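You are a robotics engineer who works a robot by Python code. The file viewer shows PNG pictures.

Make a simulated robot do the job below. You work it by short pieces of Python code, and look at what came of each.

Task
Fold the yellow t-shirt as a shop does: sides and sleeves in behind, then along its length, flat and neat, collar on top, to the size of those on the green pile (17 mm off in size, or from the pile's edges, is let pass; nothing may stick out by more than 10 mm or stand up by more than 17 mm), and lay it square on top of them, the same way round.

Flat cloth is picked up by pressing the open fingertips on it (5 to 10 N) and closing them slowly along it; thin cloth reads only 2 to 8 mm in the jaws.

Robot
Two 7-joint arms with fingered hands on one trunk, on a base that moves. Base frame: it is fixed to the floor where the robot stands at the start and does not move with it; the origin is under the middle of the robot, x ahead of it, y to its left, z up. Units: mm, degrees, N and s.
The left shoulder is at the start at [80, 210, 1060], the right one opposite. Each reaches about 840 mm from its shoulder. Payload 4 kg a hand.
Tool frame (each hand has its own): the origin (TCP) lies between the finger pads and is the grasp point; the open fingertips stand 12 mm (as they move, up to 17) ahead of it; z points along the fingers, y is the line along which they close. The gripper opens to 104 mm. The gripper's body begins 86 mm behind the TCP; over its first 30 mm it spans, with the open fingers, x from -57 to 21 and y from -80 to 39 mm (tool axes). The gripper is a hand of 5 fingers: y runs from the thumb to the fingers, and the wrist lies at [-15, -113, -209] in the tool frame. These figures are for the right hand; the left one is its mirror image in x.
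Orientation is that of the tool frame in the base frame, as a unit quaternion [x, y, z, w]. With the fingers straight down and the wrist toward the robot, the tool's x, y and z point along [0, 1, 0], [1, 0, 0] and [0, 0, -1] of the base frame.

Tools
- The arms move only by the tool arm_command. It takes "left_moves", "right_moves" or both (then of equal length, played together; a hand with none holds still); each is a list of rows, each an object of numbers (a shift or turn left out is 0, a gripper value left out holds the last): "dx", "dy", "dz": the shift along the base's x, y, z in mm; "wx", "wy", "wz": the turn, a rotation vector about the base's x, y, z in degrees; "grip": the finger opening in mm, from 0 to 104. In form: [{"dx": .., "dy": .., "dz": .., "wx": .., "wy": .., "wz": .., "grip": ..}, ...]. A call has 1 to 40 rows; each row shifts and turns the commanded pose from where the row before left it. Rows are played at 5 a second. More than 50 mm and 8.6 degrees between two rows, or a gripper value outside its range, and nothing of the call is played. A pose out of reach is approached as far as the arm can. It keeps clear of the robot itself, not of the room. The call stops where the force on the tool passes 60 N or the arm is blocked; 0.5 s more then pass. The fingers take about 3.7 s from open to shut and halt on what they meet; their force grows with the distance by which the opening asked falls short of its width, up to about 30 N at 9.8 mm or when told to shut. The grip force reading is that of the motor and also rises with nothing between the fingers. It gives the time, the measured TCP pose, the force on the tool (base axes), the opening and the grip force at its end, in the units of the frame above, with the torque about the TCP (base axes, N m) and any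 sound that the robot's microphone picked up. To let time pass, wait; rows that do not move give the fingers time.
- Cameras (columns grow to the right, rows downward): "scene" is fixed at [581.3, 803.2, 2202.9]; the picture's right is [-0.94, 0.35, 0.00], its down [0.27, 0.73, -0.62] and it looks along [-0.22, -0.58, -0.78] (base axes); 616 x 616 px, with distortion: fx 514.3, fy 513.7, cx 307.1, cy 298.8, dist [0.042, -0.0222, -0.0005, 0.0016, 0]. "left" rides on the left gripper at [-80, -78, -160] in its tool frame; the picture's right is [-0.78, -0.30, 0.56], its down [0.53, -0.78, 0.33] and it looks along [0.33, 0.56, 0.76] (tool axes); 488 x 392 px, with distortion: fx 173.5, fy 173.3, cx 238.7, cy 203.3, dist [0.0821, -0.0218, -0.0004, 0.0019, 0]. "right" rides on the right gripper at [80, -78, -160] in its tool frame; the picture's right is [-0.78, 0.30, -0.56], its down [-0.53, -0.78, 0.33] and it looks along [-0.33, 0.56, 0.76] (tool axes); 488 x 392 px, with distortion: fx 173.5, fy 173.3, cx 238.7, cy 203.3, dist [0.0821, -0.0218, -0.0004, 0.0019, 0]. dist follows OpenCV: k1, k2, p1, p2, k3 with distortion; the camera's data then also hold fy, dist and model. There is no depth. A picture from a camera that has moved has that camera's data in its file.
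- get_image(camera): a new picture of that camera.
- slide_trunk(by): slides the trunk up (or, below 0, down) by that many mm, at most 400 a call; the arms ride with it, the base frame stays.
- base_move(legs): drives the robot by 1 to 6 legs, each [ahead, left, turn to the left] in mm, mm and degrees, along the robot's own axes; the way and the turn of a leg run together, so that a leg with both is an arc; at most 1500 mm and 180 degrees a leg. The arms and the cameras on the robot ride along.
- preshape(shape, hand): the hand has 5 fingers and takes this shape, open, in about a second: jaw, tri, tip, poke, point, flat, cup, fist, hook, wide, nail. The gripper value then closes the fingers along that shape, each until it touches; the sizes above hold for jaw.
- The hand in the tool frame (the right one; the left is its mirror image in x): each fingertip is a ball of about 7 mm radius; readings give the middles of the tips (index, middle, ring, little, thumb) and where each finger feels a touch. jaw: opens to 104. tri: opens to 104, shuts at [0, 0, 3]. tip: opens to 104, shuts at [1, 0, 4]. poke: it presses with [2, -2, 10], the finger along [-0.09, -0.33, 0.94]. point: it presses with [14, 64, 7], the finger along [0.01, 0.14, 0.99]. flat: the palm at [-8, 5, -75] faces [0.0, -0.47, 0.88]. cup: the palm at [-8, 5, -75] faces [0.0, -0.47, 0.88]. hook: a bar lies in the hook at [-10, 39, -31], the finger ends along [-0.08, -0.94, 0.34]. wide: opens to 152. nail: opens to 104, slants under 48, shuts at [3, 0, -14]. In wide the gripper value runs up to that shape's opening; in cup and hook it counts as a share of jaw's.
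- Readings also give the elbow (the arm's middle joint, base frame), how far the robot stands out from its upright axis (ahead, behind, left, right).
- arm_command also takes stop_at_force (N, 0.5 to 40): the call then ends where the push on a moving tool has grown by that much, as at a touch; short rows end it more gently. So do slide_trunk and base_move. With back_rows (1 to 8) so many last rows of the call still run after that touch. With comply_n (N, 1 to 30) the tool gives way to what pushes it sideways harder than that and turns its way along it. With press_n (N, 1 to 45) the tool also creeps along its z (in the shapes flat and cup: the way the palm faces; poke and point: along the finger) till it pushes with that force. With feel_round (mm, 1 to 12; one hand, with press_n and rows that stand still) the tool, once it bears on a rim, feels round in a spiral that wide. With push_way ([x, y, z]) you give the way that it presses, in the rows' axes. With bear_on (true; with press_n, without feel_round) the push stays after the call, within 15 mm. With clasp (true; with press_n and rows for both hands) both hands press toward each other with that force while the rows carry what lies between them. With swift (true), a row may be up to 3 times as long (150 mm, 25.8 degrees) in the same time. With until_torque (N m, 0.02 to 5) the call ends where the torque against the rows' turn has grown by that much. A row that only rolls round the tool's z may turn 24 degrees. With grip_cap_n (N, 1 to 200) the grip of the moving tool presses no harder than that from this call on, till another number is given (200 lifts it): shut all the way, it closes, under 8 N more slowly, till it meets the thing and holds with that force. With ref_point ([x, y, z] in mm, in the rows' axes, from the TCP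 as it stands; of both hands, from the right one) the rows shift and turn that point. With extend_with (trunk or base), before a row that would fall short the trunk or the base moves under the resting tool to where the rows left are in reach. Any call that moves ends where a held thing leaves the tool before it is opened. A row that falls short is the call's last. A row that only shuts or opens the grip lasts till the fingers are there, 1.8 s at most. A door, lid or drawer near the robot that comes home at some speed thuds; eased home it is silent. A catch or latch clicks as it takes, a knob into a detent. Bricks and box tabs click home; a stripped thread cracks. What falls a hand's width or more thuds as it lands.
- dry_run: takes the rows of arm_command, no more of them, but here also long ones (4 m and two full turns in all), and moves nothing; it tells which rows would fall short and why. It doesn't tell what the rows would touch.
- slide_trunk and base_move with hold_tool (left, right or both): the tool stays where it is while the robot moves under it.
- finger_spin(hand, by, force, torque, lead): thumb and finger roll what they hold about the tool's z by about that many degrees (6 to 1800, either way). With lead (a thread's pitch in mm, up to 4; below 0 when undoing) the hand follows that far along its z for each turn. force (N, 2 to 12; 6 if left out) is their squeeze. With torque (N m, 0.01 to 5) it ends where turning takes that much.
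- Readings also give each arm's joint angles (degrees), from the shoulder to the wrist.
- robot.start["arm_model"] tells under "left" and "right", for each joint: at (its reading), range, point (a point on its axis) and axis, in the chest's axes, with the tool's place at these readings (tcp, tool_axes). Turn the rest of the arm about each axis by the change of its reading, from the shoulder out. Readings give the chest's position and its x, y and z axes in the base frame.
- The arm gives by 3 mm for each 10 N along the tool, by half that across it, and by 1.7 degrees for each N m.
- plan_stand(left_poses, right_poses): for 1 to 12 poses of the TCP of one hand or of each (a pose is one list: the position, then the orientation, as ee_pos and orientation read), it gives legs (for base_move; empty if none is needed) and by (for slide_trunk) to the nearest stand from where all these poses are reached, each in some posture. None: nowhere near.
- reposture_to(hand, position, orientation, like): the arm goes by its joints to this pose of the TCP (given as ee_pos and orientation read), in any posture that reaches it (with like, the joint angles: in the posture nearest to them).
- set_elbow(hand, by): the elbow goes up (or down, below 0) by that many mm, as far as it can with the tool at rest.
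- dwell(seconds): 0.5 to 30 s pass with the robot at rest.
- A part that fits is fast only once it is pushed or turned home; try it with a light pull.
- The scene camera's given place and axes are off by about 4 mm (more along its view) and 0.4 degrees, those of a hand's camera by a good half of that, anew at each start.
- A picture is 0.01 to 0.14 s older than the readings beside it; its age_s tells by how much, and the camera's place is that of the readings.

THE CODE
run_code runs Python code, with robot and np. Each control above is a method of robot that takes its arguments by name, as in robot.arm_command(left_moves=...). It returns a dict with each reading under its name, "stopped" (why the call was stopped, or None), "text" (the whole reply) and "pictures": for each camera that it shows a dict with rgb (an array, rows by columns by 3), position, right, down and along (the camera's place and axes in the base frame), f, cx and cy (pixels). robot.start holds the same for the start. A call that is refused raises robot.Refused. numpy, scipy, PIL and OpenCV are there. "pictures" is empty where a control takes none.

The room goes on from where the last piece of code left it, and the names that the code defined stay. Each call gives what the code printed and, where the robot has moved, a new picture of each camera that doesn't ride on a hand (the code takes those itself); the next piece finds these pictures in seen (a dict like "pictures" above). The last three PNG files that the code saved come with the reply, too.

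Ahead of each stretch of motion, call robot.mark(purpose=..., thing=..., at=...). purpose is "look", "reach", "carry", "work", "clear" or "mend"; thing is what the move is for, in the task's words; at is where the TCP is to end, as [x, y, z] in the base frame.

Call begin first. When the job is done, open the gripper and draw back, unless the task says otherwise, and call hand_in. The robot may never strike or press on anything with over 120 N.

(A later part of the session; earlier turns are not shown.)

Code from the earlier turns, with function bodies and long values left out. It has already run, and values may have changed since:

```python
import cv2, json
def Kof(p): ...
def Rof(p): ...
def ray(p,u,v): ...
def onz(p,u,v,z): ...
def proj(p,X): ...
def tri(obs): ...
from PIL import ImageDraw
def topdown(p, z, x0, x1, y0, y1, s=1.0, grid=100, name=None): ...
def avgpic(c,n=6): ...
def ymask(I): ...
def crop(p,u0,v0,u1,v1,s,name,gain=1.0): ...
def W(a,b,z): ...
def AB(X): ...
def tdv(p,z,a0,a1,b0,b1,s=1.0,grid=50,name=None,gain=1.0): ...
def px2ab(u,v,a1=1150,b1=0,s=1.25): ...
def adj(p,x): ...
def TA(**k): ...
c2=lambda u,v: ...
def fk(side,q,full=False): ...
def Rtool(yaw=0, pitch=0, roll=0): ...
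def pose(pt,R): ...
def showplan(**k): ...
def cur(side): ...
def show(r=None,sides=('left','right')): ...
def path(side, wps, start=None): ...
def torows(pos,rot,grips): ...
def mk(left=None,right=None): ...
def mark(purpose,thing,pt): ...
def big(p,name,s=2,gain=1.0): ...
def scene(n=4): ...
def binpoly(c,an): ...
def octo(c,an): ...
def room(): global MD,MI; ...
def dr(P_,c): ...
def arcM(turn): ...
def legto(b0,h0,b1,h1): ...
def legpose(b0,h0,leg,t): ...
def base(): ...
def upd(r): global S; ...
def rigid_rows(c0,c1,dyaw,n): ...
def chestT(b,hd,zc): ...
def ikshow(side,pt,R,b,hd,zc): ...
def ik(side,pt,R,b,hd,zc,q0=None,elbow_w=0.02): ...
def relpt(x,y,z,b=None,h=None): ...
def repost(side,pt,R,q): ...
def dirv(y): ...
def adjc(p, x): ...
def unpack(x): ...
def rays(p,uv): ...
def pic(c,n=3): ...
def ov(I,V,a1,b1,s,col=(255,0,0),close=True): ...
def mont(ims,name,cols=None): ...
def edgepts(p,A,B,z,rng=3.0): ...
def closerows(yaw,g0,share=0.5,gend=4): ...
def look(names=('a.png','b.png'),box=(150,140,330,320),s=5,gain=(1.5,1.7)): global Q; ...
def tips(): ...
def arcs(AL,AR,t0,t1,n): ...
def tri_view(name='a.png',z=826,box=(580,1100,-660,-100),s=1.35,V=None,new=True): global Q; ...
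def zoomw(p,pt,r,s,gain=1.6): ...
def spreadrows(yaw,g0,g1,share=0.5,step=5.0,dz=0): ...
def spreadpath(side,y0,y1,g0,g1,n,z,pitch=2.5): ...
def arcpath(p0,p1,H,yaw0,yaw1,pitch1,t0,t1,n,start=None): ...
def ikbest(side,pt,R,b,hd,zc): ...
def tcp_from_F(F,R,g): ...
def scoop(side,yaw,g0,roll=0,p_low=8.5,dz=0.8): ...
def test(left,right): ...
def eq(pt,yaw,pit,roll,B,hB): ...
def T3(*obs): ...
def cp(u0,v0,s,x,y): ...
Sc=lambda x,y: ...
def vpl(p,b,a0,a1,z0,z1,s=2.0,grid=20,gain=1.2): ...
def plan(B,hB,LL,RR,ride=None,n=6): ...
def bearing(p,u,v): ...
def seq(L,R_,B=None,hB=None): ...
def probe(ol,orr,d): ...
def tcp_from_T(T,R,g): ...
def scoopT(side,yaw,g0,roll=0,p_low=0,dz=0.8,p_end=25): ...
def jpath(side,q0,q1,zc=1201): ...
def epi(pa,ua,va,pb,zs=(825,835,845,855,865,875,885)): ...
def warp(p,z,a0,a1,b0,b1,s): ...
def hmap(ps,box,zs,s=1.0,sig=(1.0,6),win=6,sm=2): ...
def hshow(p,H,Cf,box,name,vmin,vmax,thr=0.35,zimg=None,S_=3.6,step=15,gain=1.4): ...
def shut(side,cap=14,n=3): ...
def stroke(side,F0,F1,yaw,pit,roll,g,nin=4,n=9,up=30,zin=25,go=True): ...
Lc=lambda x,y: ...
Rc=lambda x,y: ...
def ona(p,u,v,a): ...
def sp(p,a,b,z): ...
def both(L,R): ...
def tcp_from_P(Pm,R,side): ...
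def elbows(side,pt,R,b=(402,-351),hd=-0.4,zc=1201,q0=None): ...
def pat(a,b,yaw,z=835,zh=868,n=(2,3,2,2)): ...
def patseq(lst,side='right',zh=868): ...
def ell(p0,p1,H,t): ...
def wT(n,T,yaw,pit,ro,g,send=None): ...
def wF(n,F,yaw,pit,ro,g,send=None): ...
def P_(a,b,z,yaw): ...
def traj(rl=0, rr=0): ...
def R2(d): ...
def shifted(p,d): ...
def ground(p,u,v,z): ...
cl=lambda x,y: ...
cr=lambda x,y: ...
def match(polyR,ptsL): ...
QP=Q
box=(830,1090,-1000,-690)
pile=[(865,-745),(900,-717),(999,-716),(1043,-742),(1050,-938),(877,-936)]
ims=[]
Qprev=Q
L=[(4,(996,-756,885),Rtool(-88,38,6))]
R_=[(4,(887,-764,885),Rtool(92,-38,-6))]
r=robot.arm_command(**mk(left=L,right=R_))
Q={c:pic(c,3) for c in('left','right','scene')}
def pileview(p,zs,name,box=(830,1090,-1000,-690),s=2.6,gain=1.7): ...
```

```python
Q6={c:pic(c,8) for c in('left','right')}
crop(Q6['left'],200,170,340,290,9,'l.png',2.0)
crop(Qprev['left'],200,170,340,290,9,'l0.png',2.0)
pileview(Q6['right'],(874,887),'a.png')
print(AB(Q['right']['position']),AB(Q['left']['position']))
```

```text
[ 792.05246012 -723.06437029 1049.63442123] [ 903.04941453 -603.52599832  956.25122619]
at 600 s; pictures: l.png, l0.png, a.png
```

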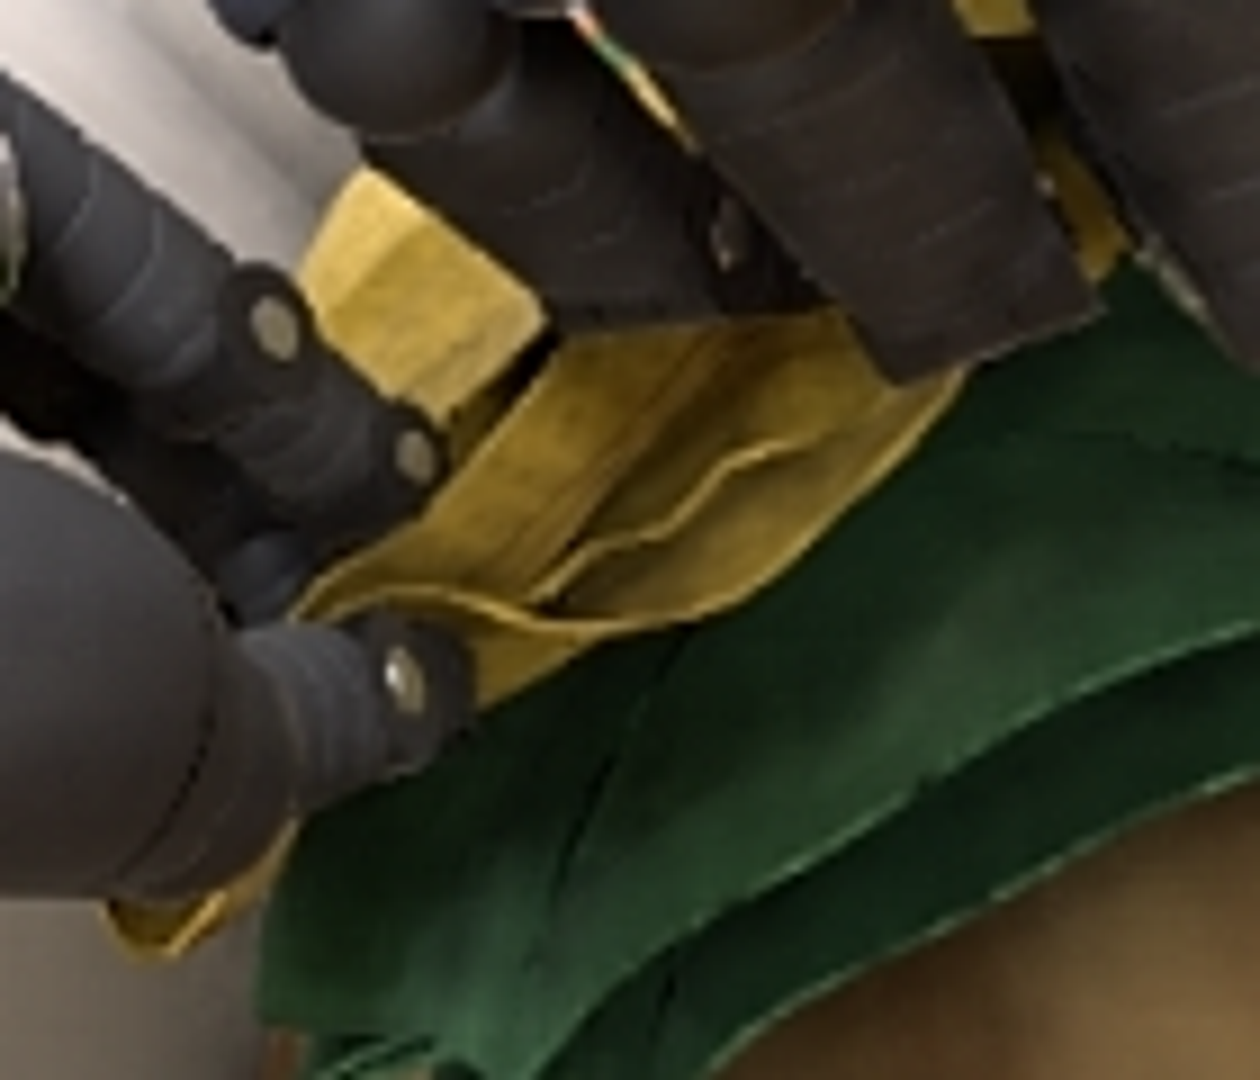

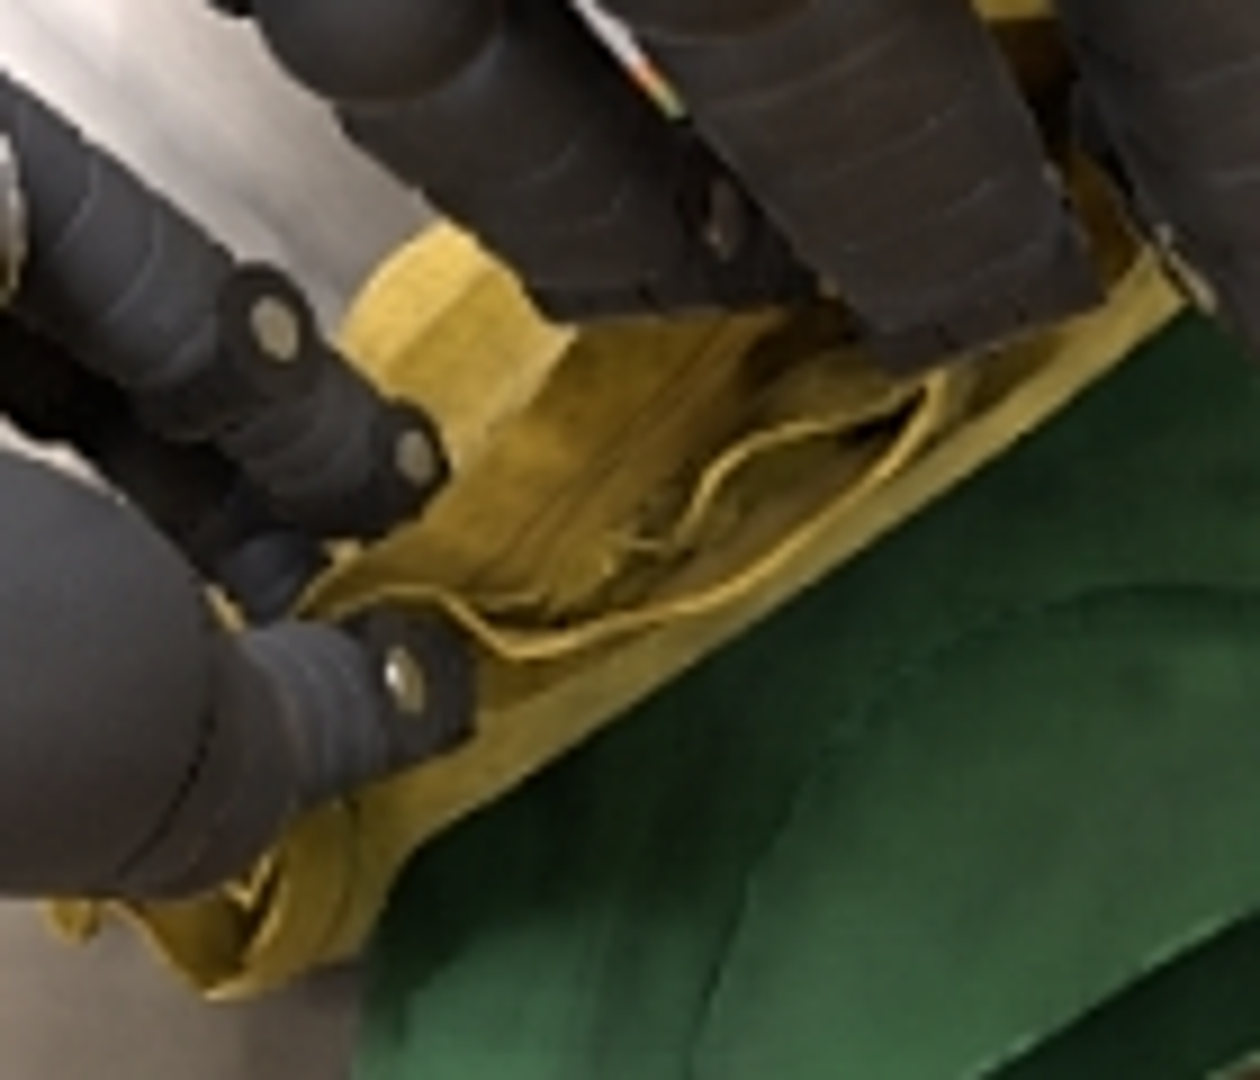

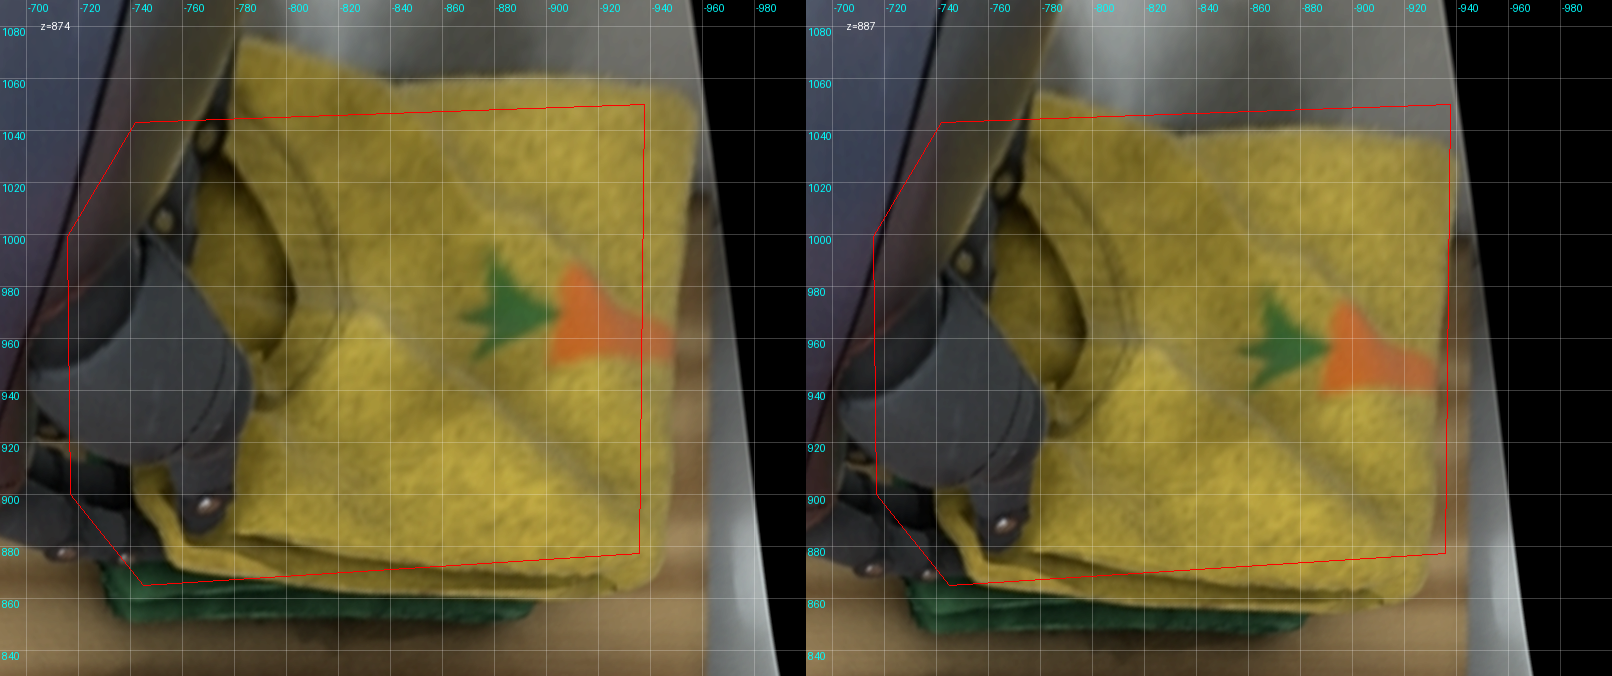

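```python
def hit(p,u,v,z):
    K=np.array([[p['f'],0,p['cx']],[0,p.get('fy',p['f']),p['cy']],[0,0,1]]); x=cv2.undistortPoints(np.array([[[u,v]]],float),K,np.array(p['dist'],float))[0,0]
    d=np.array(p['right'])*x[0]+np.array(p['down'])*x[1]+np.array(p['along']); o=np.array(p['position'])
    return AB(o+d*(z-o[2])/d[2]).round(1)
for nm,(x,y) in dict(farcorner=(150,955),farcorner2=(105,910),hemmid=(740,600),hemmid2=(900,450),greenfar=(258,1015),main=(540,680)).items():
    u,v=cp(200,170,9,x,y); print(nm,[hit(Q6['left'],u,v,z)[:2] for z in (858,865,872,880,890)])
```

```text
farcorner [array([1076.1, -770. ]), array([1063.8, -758.2]), array([1051.4, -746.4]), array([1037.4, -732.9]), array([1019.8, -716. ])]
farcorner2 [array([1095.1, -789.4]), array([1081.4, -776.3]), array([1067.7, -763.1]), array([1052.1, -748. ]), array([1032.6, -729.1])]
hemmid [array([ 965.5, -763.1]), array([ 961. , -751.8]), array([ 956.6, -740.4]), array([ 951.5, -727.5]), array([ 945.1, -711.4])]
hemmid2 [array([ 941.1, -771.8]), array([ 938.4, -759.8]), array([ 935.7, -747.9]), array([ 932.6, -734.3]), array([ 928.7, -717.2])]
greenfar [array([1044.9, -743.7]), array([1034.8, -733.8]), array([1024.7, -723.9]), array([1013.1, -712.5]), array([ 998.7, -698.3])]
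main [array([ 997.7, -772.9]), array([ 990.9, -760.9]), array([ 984.2, -748.9]), array([ 976.5, -735.2]), array([ 966.9, -718. ])]
at 600 s; pictures: none, as the robot has not moved
```

```python
Qprev=Q
L=[(3,(998,-745,884),Rtool(-87,38,6))]
R_=[(3,(889,-757,884),Rtool(93,-38,-6))]
mark('carry','yellow t-shirt',(889,-757,884))
r=robot.arm_command(**mk(left=L,right=R_)); show(r); tips()
Q={c:pic(c,4) for c in('left','right','scene')}
crop(Q['right'],90,170,330,392,5,'r.png',1.6)
pileview(Q['right'],(866,885),'a.png')
crop(Q['left'],190,150,450,340,5,'l.png',1.9)
```

```text
left_moves 3 max step 4.3 0.4
right_moves 3 max step 3.0 0.4
stopped: None t 601.0
left tcp [ 997.4 -745.6  883.7] z_ax [ 0.11 -0.61 -0.78] y_ax [-0.02 -0.79  0.61] F [-0.1 -4.2 -1. ] open 0.0 gf 14.1 elbow [ 817. -279.  984.] q [60.3, 44.4, -81.4, 76.9, 112.3, -34.1, -80.0]
right tcp [ 889.6 -757.6  884. ] z_ax [ 0.11 -0.61 -0.79] y_ax [ 0.02  0.79 -0.61] F [ 0.6 -1.  -0.2] open 5.0 gf 13.7 elbow [ 633. -850. 1240.] q [-12.6, 95.6, -121.1, 56.4, -70.3, 62.8, 113.2]
base [ 436. -491.] -38.1 chest z 1200.8
left [[-9.6, 3.8, 3.9], [11.0, 5.1, 4.3], [25.4, -4.6, -65.3], [36.7, -5.4, -69.6], [-0.4, -9.5, 4.3]] None
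right [[6.1, 8.7, 3.4], [-10.9, 8.4, 3.9], [-27.5, 4.3, -0.3], [-43.0, 6.1, -11.7], [1.3, -6.0, 0.8]] None
at 601 s; pictures: scene, r.png, a.png, l.png
```

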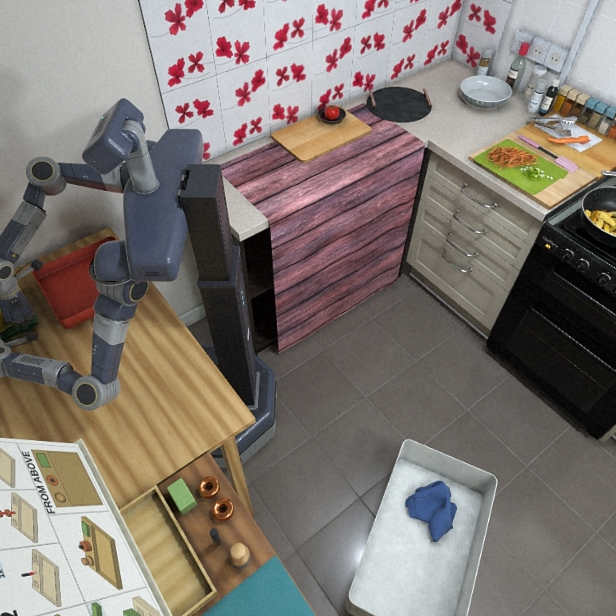

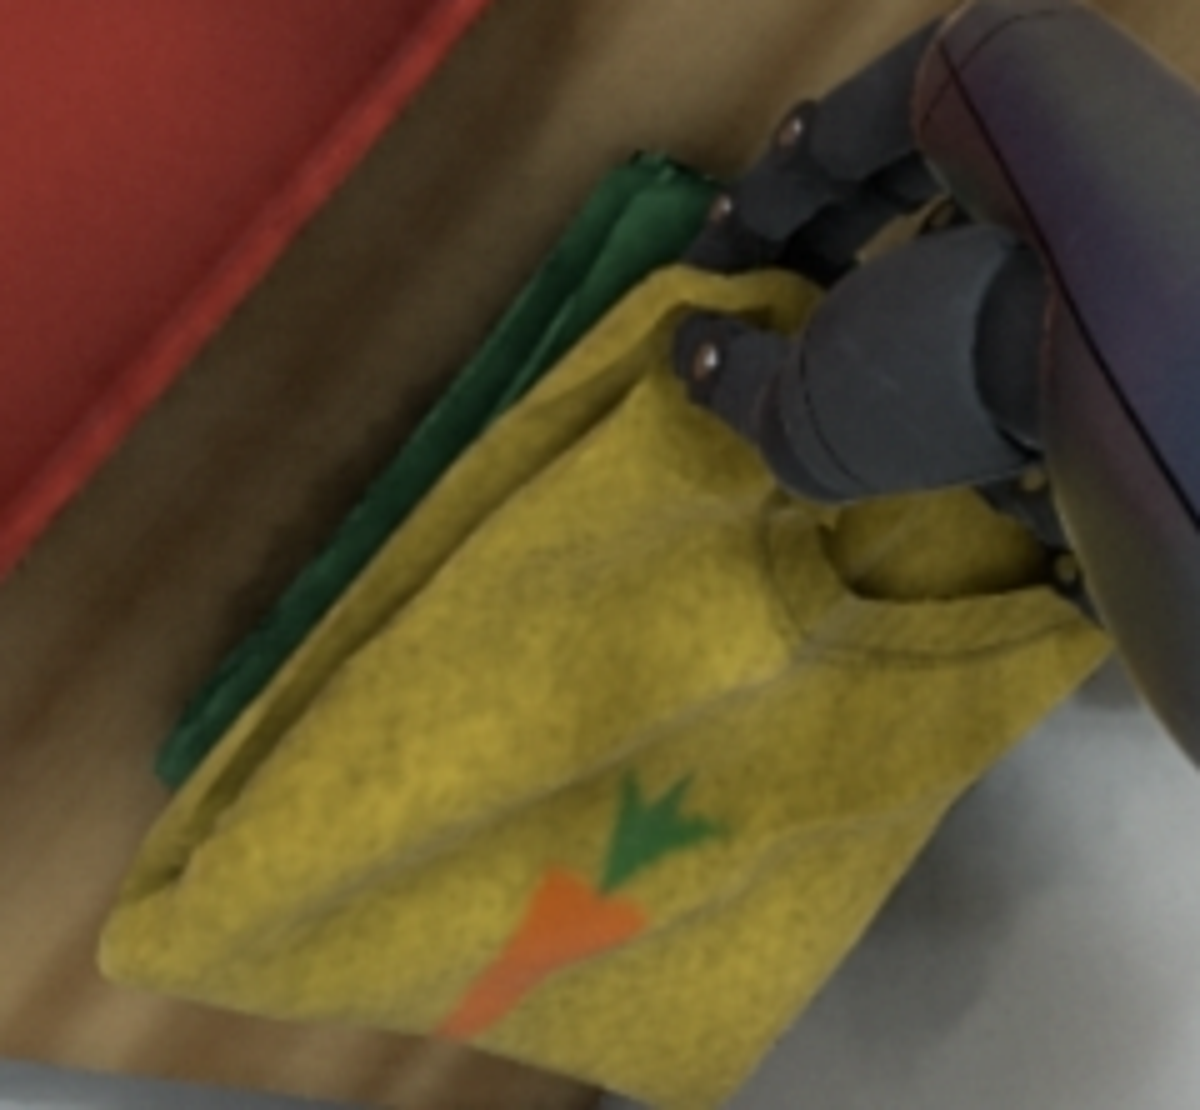

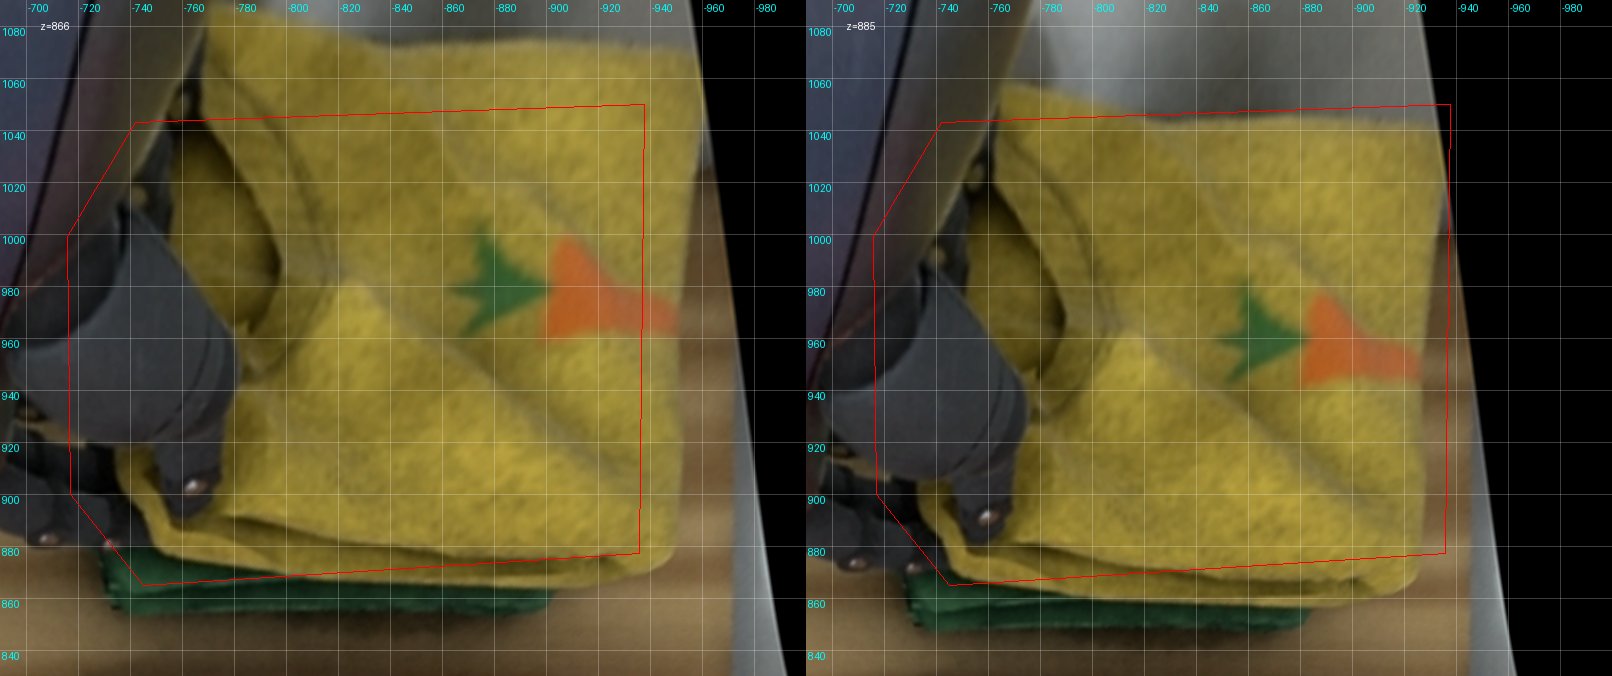

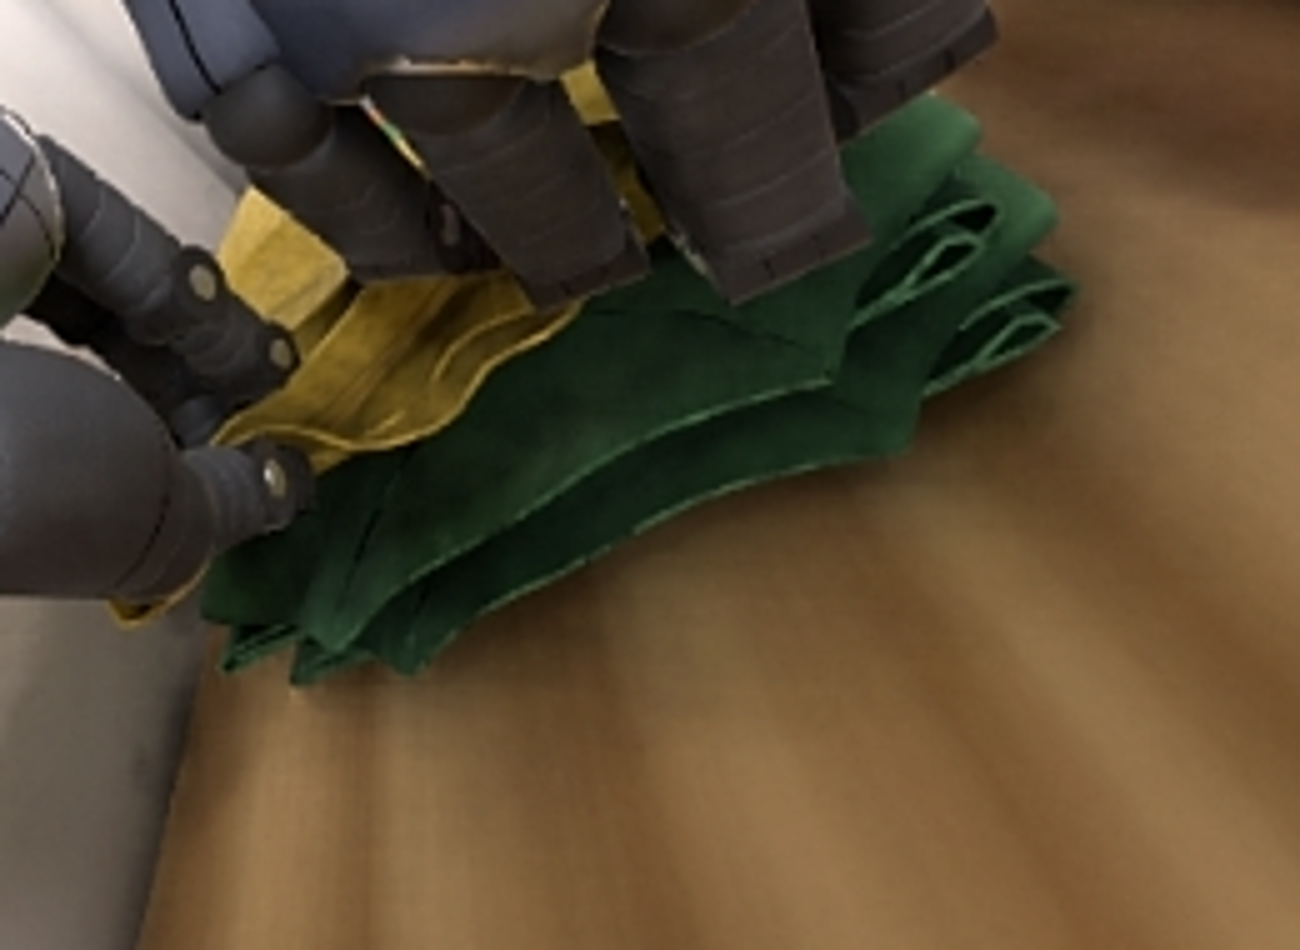

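```python
Qheld=Q
L=[(4,(998,-744,886),Rtool(-87,33,6),22),(3,(998,-723,883),Rtool(-87,24,6),22),(3,(998,-698,880),Rtool(-87,15,6),22),(3,(997,-676,896),Rtool(-87,15,6),22)]
R_=[(4,(889,-755,886),Rtool(93,-33,-6),24),(3,(888,-734,883),Rtool(93,-24,-6),24),(3,(887,-709,880),Rtool(93,-15,-6),24),(3,(886,-687,896),Rtool(93,-15,-6),24)]
test(L,R_)
```

```text
left_moves 13 max step 10.6 3.0
right_moves 13 max step 10.6 3.0
every row is in reach
at 602 s; pictures: scene
```

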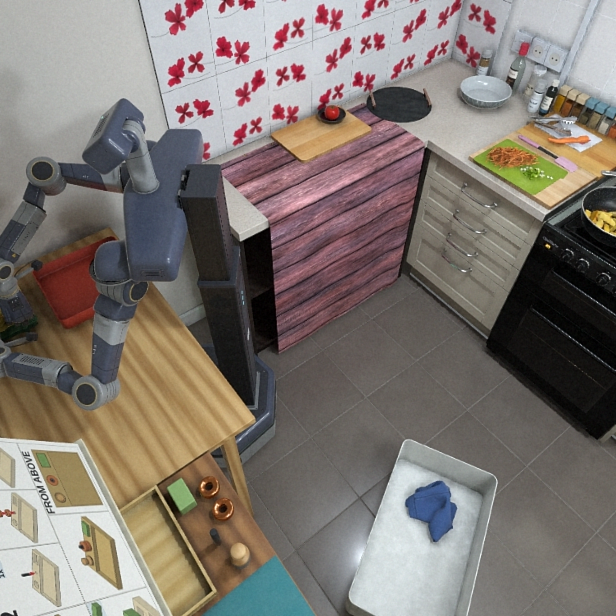

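```python
mark('clear','yellow t-shirt',(886,-687,896))
r=robot.arm_command(**mk(left=L[:2],right=R_[:2])); show(r); tips()
Q={c:pic(c,4) for c in('left','right','scene')}
crop(Q['right'],90,170,330,392,5,'r.png',1.6)
pileview(Q['right'],(866,882),'a.png')
crop(Q['left'],190,130,450,320,5,'l.png',1.9)
```

```text
left_moves 7 max step 9.8 3.0
right_moves 7 max step 9.6 3.0
stopped: None t 603.5
left tcp [ 998.7 -722.7  882.7] z_ax [ 0.12 -0.4  -0.91] y_ax [ 0.   -0.91  0.41] F [ 0.2 -3.4 -0.8] open 22.7 gf 0.0 elbow [ 869. -258. 1057.] q [60.4, 61.2, -94.0, 82.8, 101.0, -29.0, -52.7]
right tcp [ 887.6 -733.8  883.4] z_ax [ 0.12 -0.4  -0.91] y_ax [ 0.    0.91 -0.41] F [ 0.2 -0.5 -0.1] open 23.0 gf 0.1 elbow [ 619. -877. 1221.] q [-6.9, 92.5, -113.7, 56.7, -63.2, 61.8, 104.5]
base [ 436. -491.] -38.1 chest z 1200.0
left [[-8.5, 18.1, 4.3], [9.5, 18.5, 3.7], [25.4, -7.0, -55.9], [37.2, -8.2, -62.1], [0.0, -18.9, 3.3]] None
right [[5.8, 19.1, 4.6], [-11.4, 19.2, 4.4], [-27.1, 19.9, -0.2], [-42.8, 21.1, -12.2], [0.1, -20.8, 3.6]] None
at 604 s; pictures: scene, r.png, a.png, l.png
```

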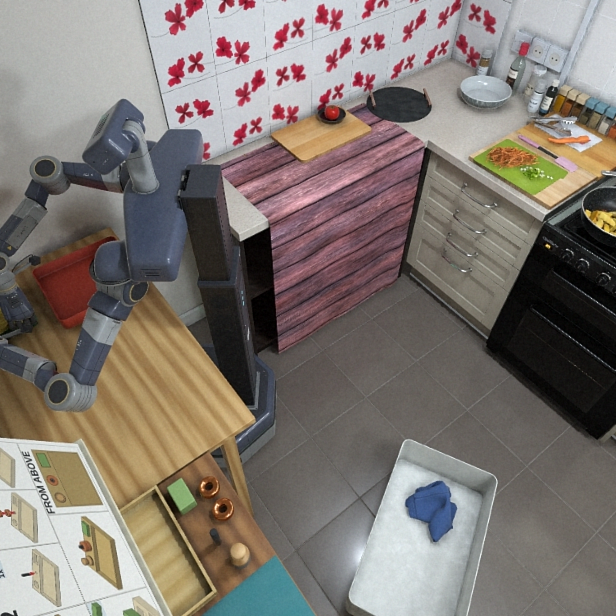

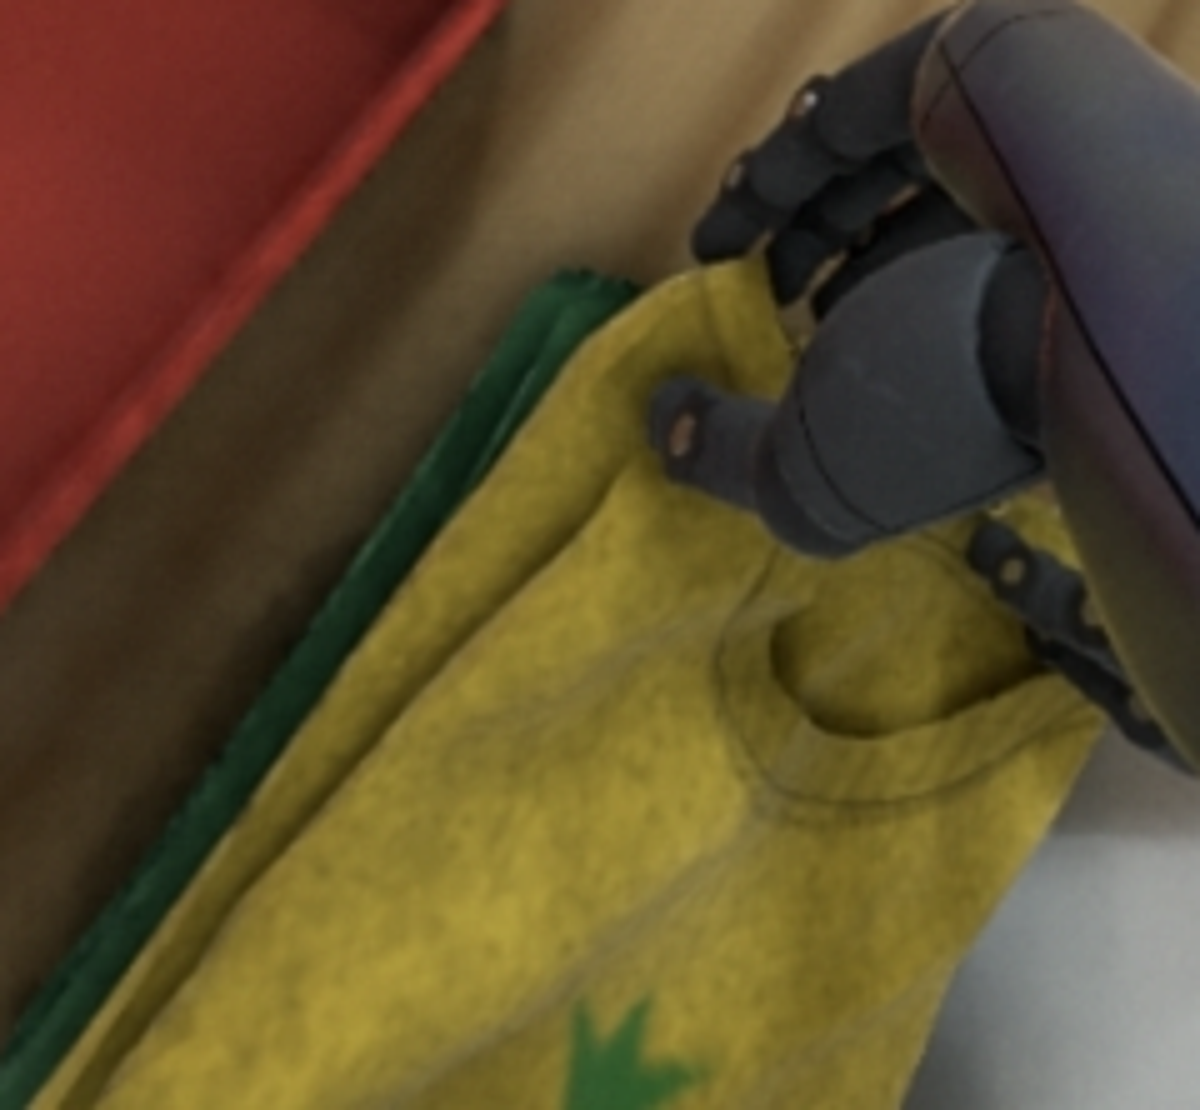

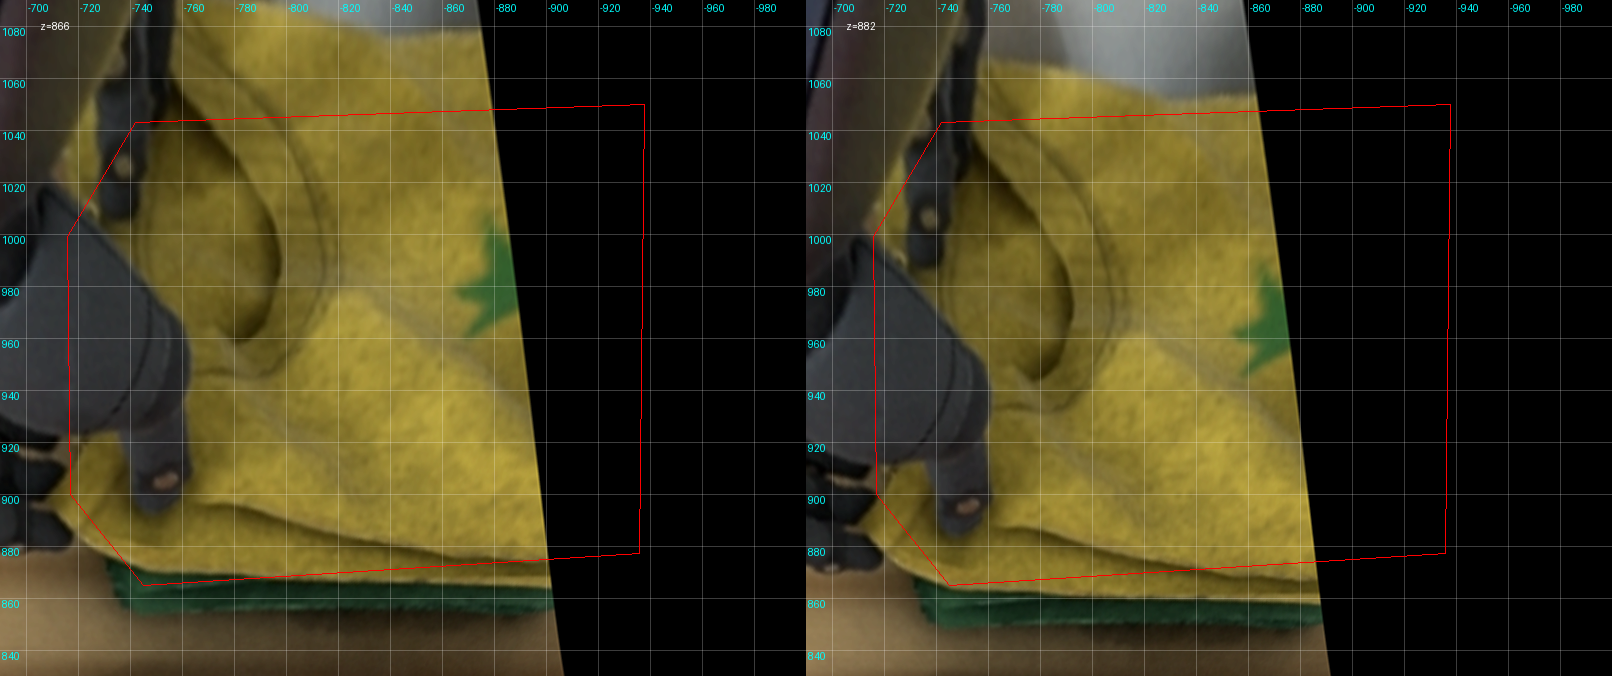

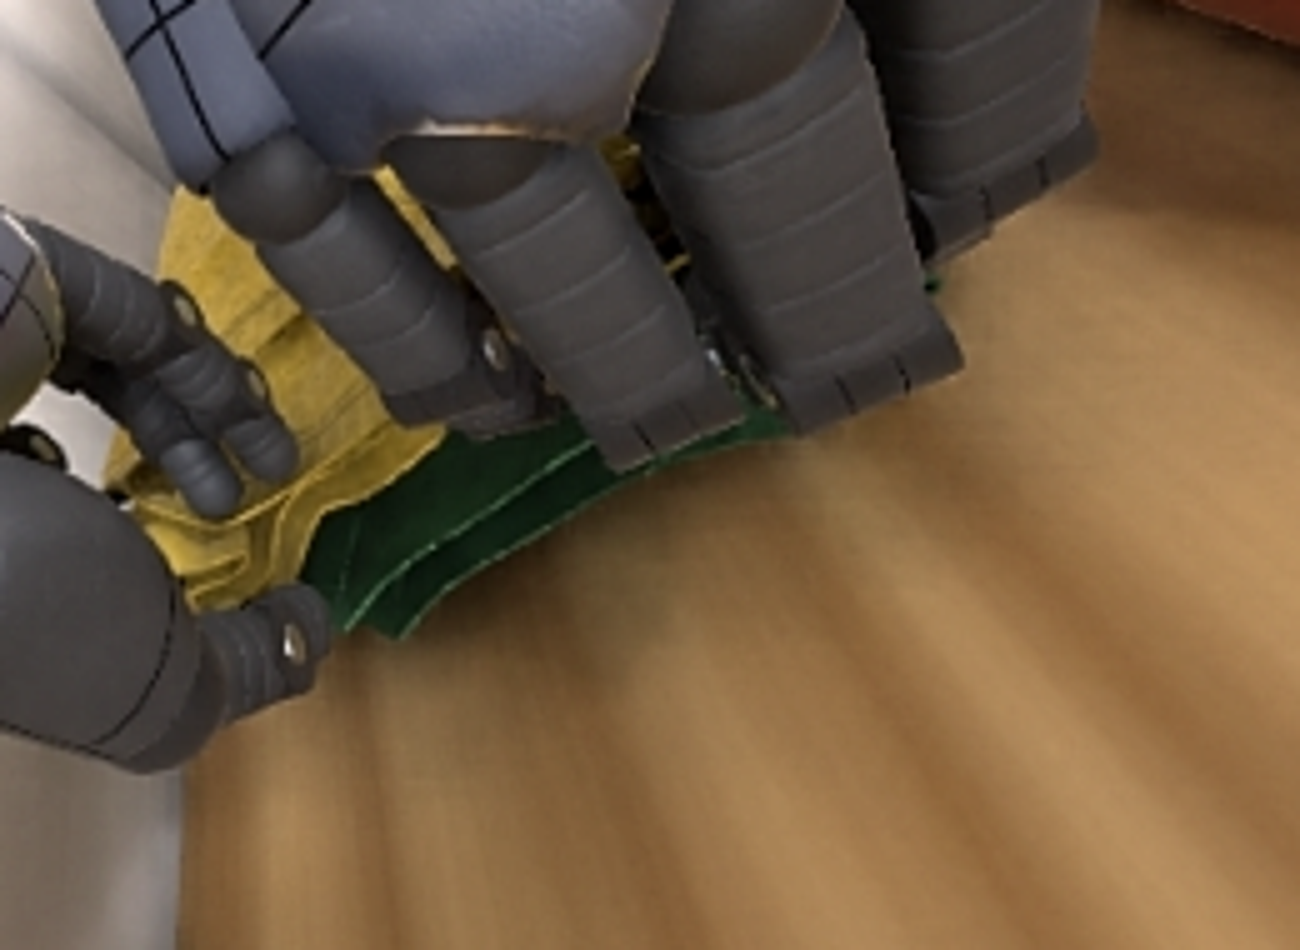

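```python
Qw=Q
L2=[(3,(998,-698,880),Rtool(-87,15,6),22),(2,(997,-676,892),Rtool(-87,15,6),22),(3,(997,-664,945),Rtool(-87,22,6),22)]
R2_=[(3,(886,-706,880),Rtool(93,-15,-6),24),(2,(884,-678,886),Rtool(93,-15,-6),24),(3,(872,-670,945),Rtool(93,-28,-6),24)]
test(L2,R2_)
r=robot.arm_command(**mk(left=L2,right=R2_)); show(r); tips()
Q={c:pic(c,4) for c in('left','right','scene')}
crop(Q['right'],0,0,488,392,2,'r.png',1.5)
pileview(Q['right'],(866,882),'a.png',box=(830,1090,-980,-670))
crop(Q['left'],0,0,488,392,2,'l.png',1.5)
```

```text
left_moves 8 max step 22.8 3.0
right_moves 8 max step 27.9 4.3
every row is in reach

left_moves 8 max step 22.8 3.0
right_moves 8 max step 27.9 4.3
stopped: None t 605.6
left tcp [ 997.1 -664.3  945.3] z_ax [ 0.12 -0.36 -0.92] y_ax [ 0.01 -0.93  0.37] F [-0.2 -0.8 -1.1] open 22.7 gf 0.1 elbow [ 862. -206. 1106.] q [70.5, 71.5, -93.9, 93.8, 103.5, -34.7, -45.8]
right tcp [ 872.3 -669.4  944.6] z_ax [ 0.12 -0.46 -0.88] y_ax [ 0.    0.89 -0.46] F [ 0.  -1.3  0.5] open 23.0 gf 0.1 elbow [ 628. -847. 1269.] q [-13.0, 101.7, -113.4, 64.0, -63.3, 64.9, 118.1]
base [ 436. -491.] -38.1 chest z 1200.3
left [[-8.5, 18.1, 4.3], [9.5, 18.5, 3.7], [25.4, -7.0, -55.9], [37.2, -8.2, -62.1], [0.0, -18.9, 3.3]] None
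right [[5.8, 19.1, 4.6], [-11.4, 19.2, 4.4], [-27.1, 19.9, -0.2], [-42.8, 21.1, -12.2], [0.1, -20.8, 3.6]] None
at 606 s; pictures: scene, r.png, a.png, l.png
```

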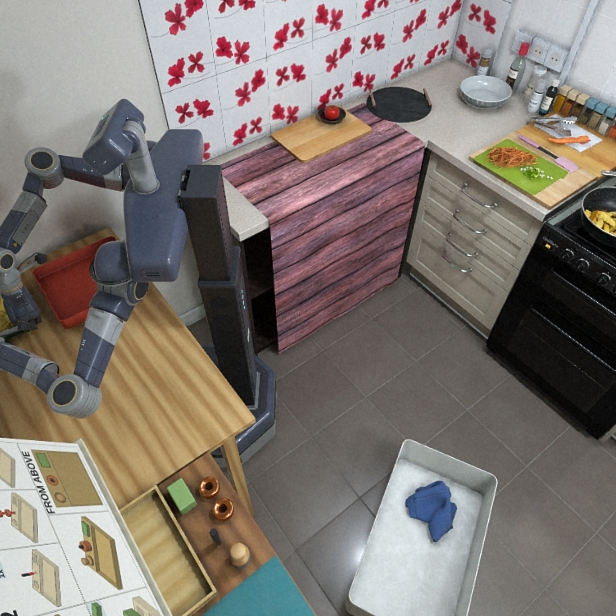

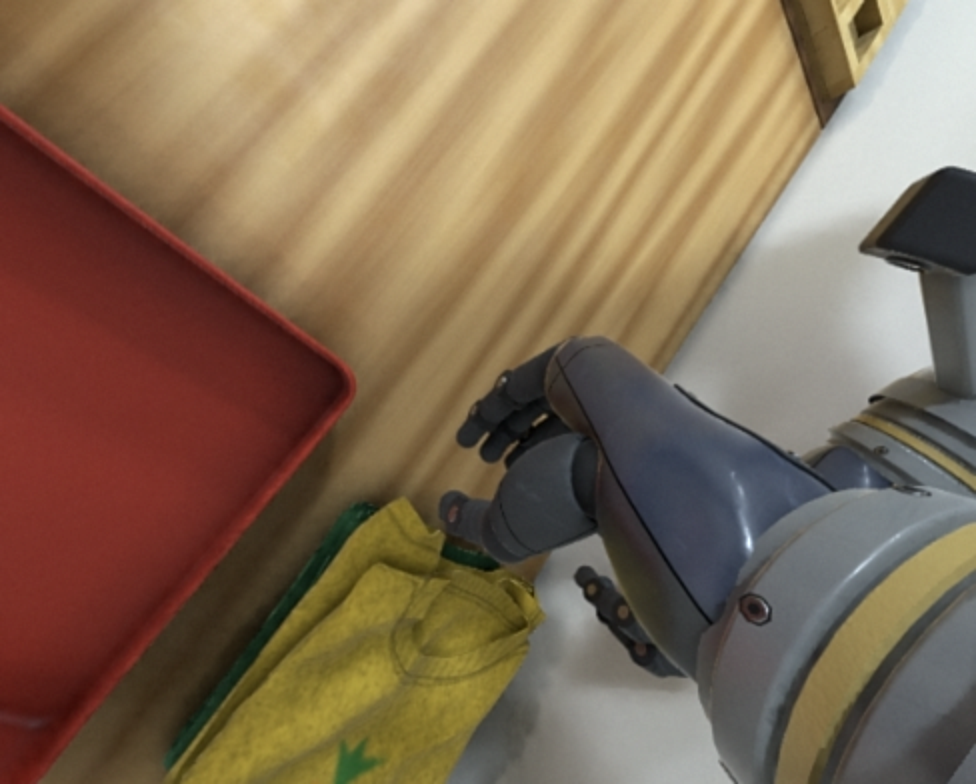

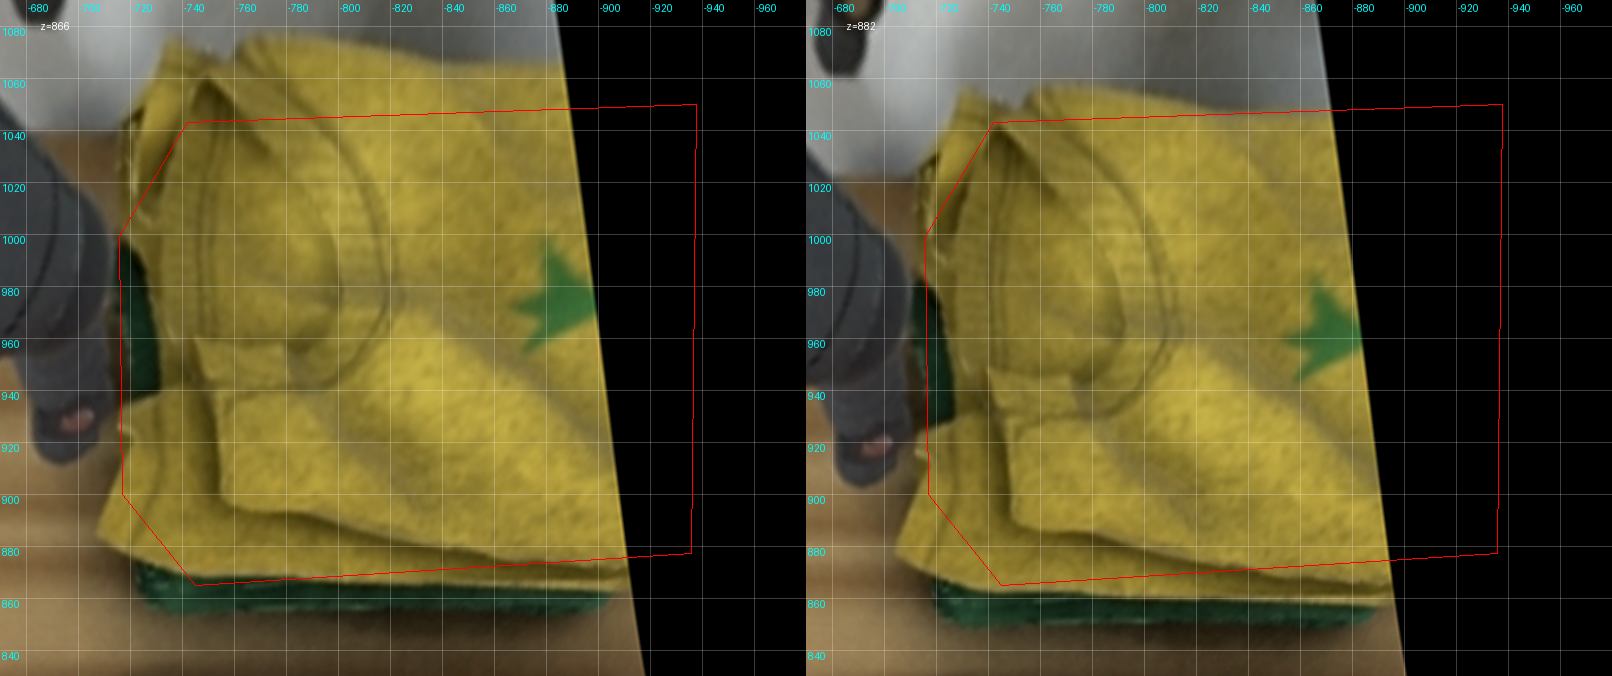

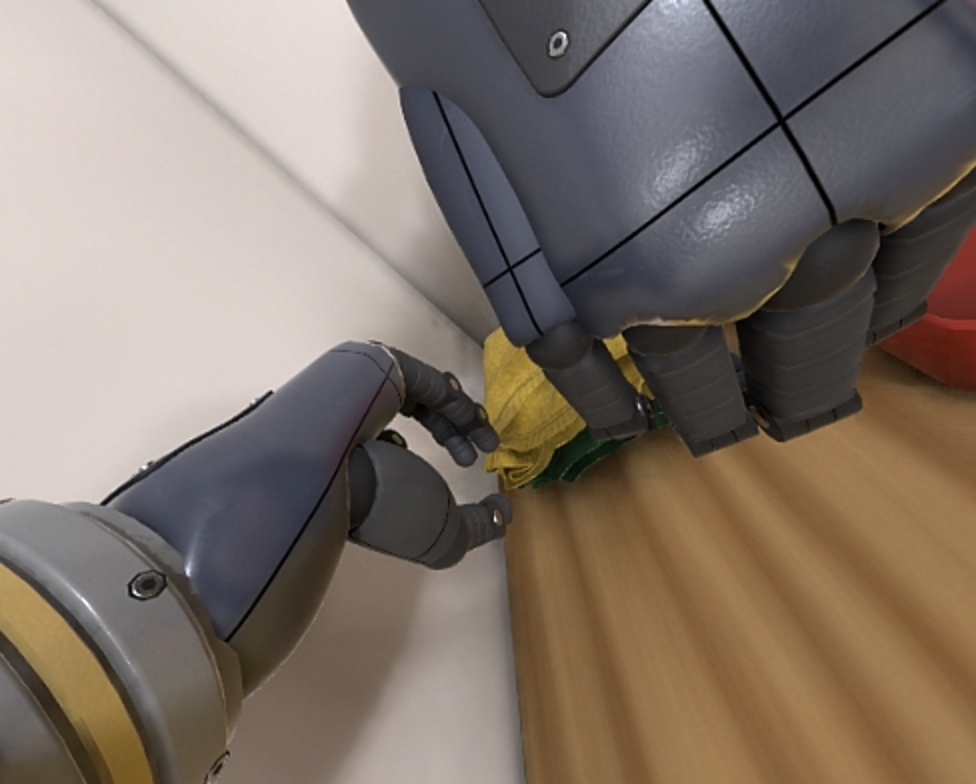

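```python
Q8={c:pic(c,10) for c in('left','right')}
crop(Q8['right'],140,235,290,355,9,'r.png',1.7)
crop(Q8['left'],230,160,350,255,11,'l.png',1.7)
print(AB(Q8['right']['position']),AB(Qw['right']['position']),AB(Q8['left']['position']))
box=(850,1075,-880,-690)
H,Cf=hmap([Q8['right'],Qw['right']],box,np.arange(850,910,1.5))
hshow(Q8['right'],H,Cf,box,'a.png',855,900,zimg=880)
```

```text
[ 776.35251383 -662.52887522 1112.54257376] [ 791.51729487 -737.44607375 1051.29180518] [ 899.04039011 -542.79728537 1056.60223691]
at 606 s; pictures: r.png, l.png, a.png
```

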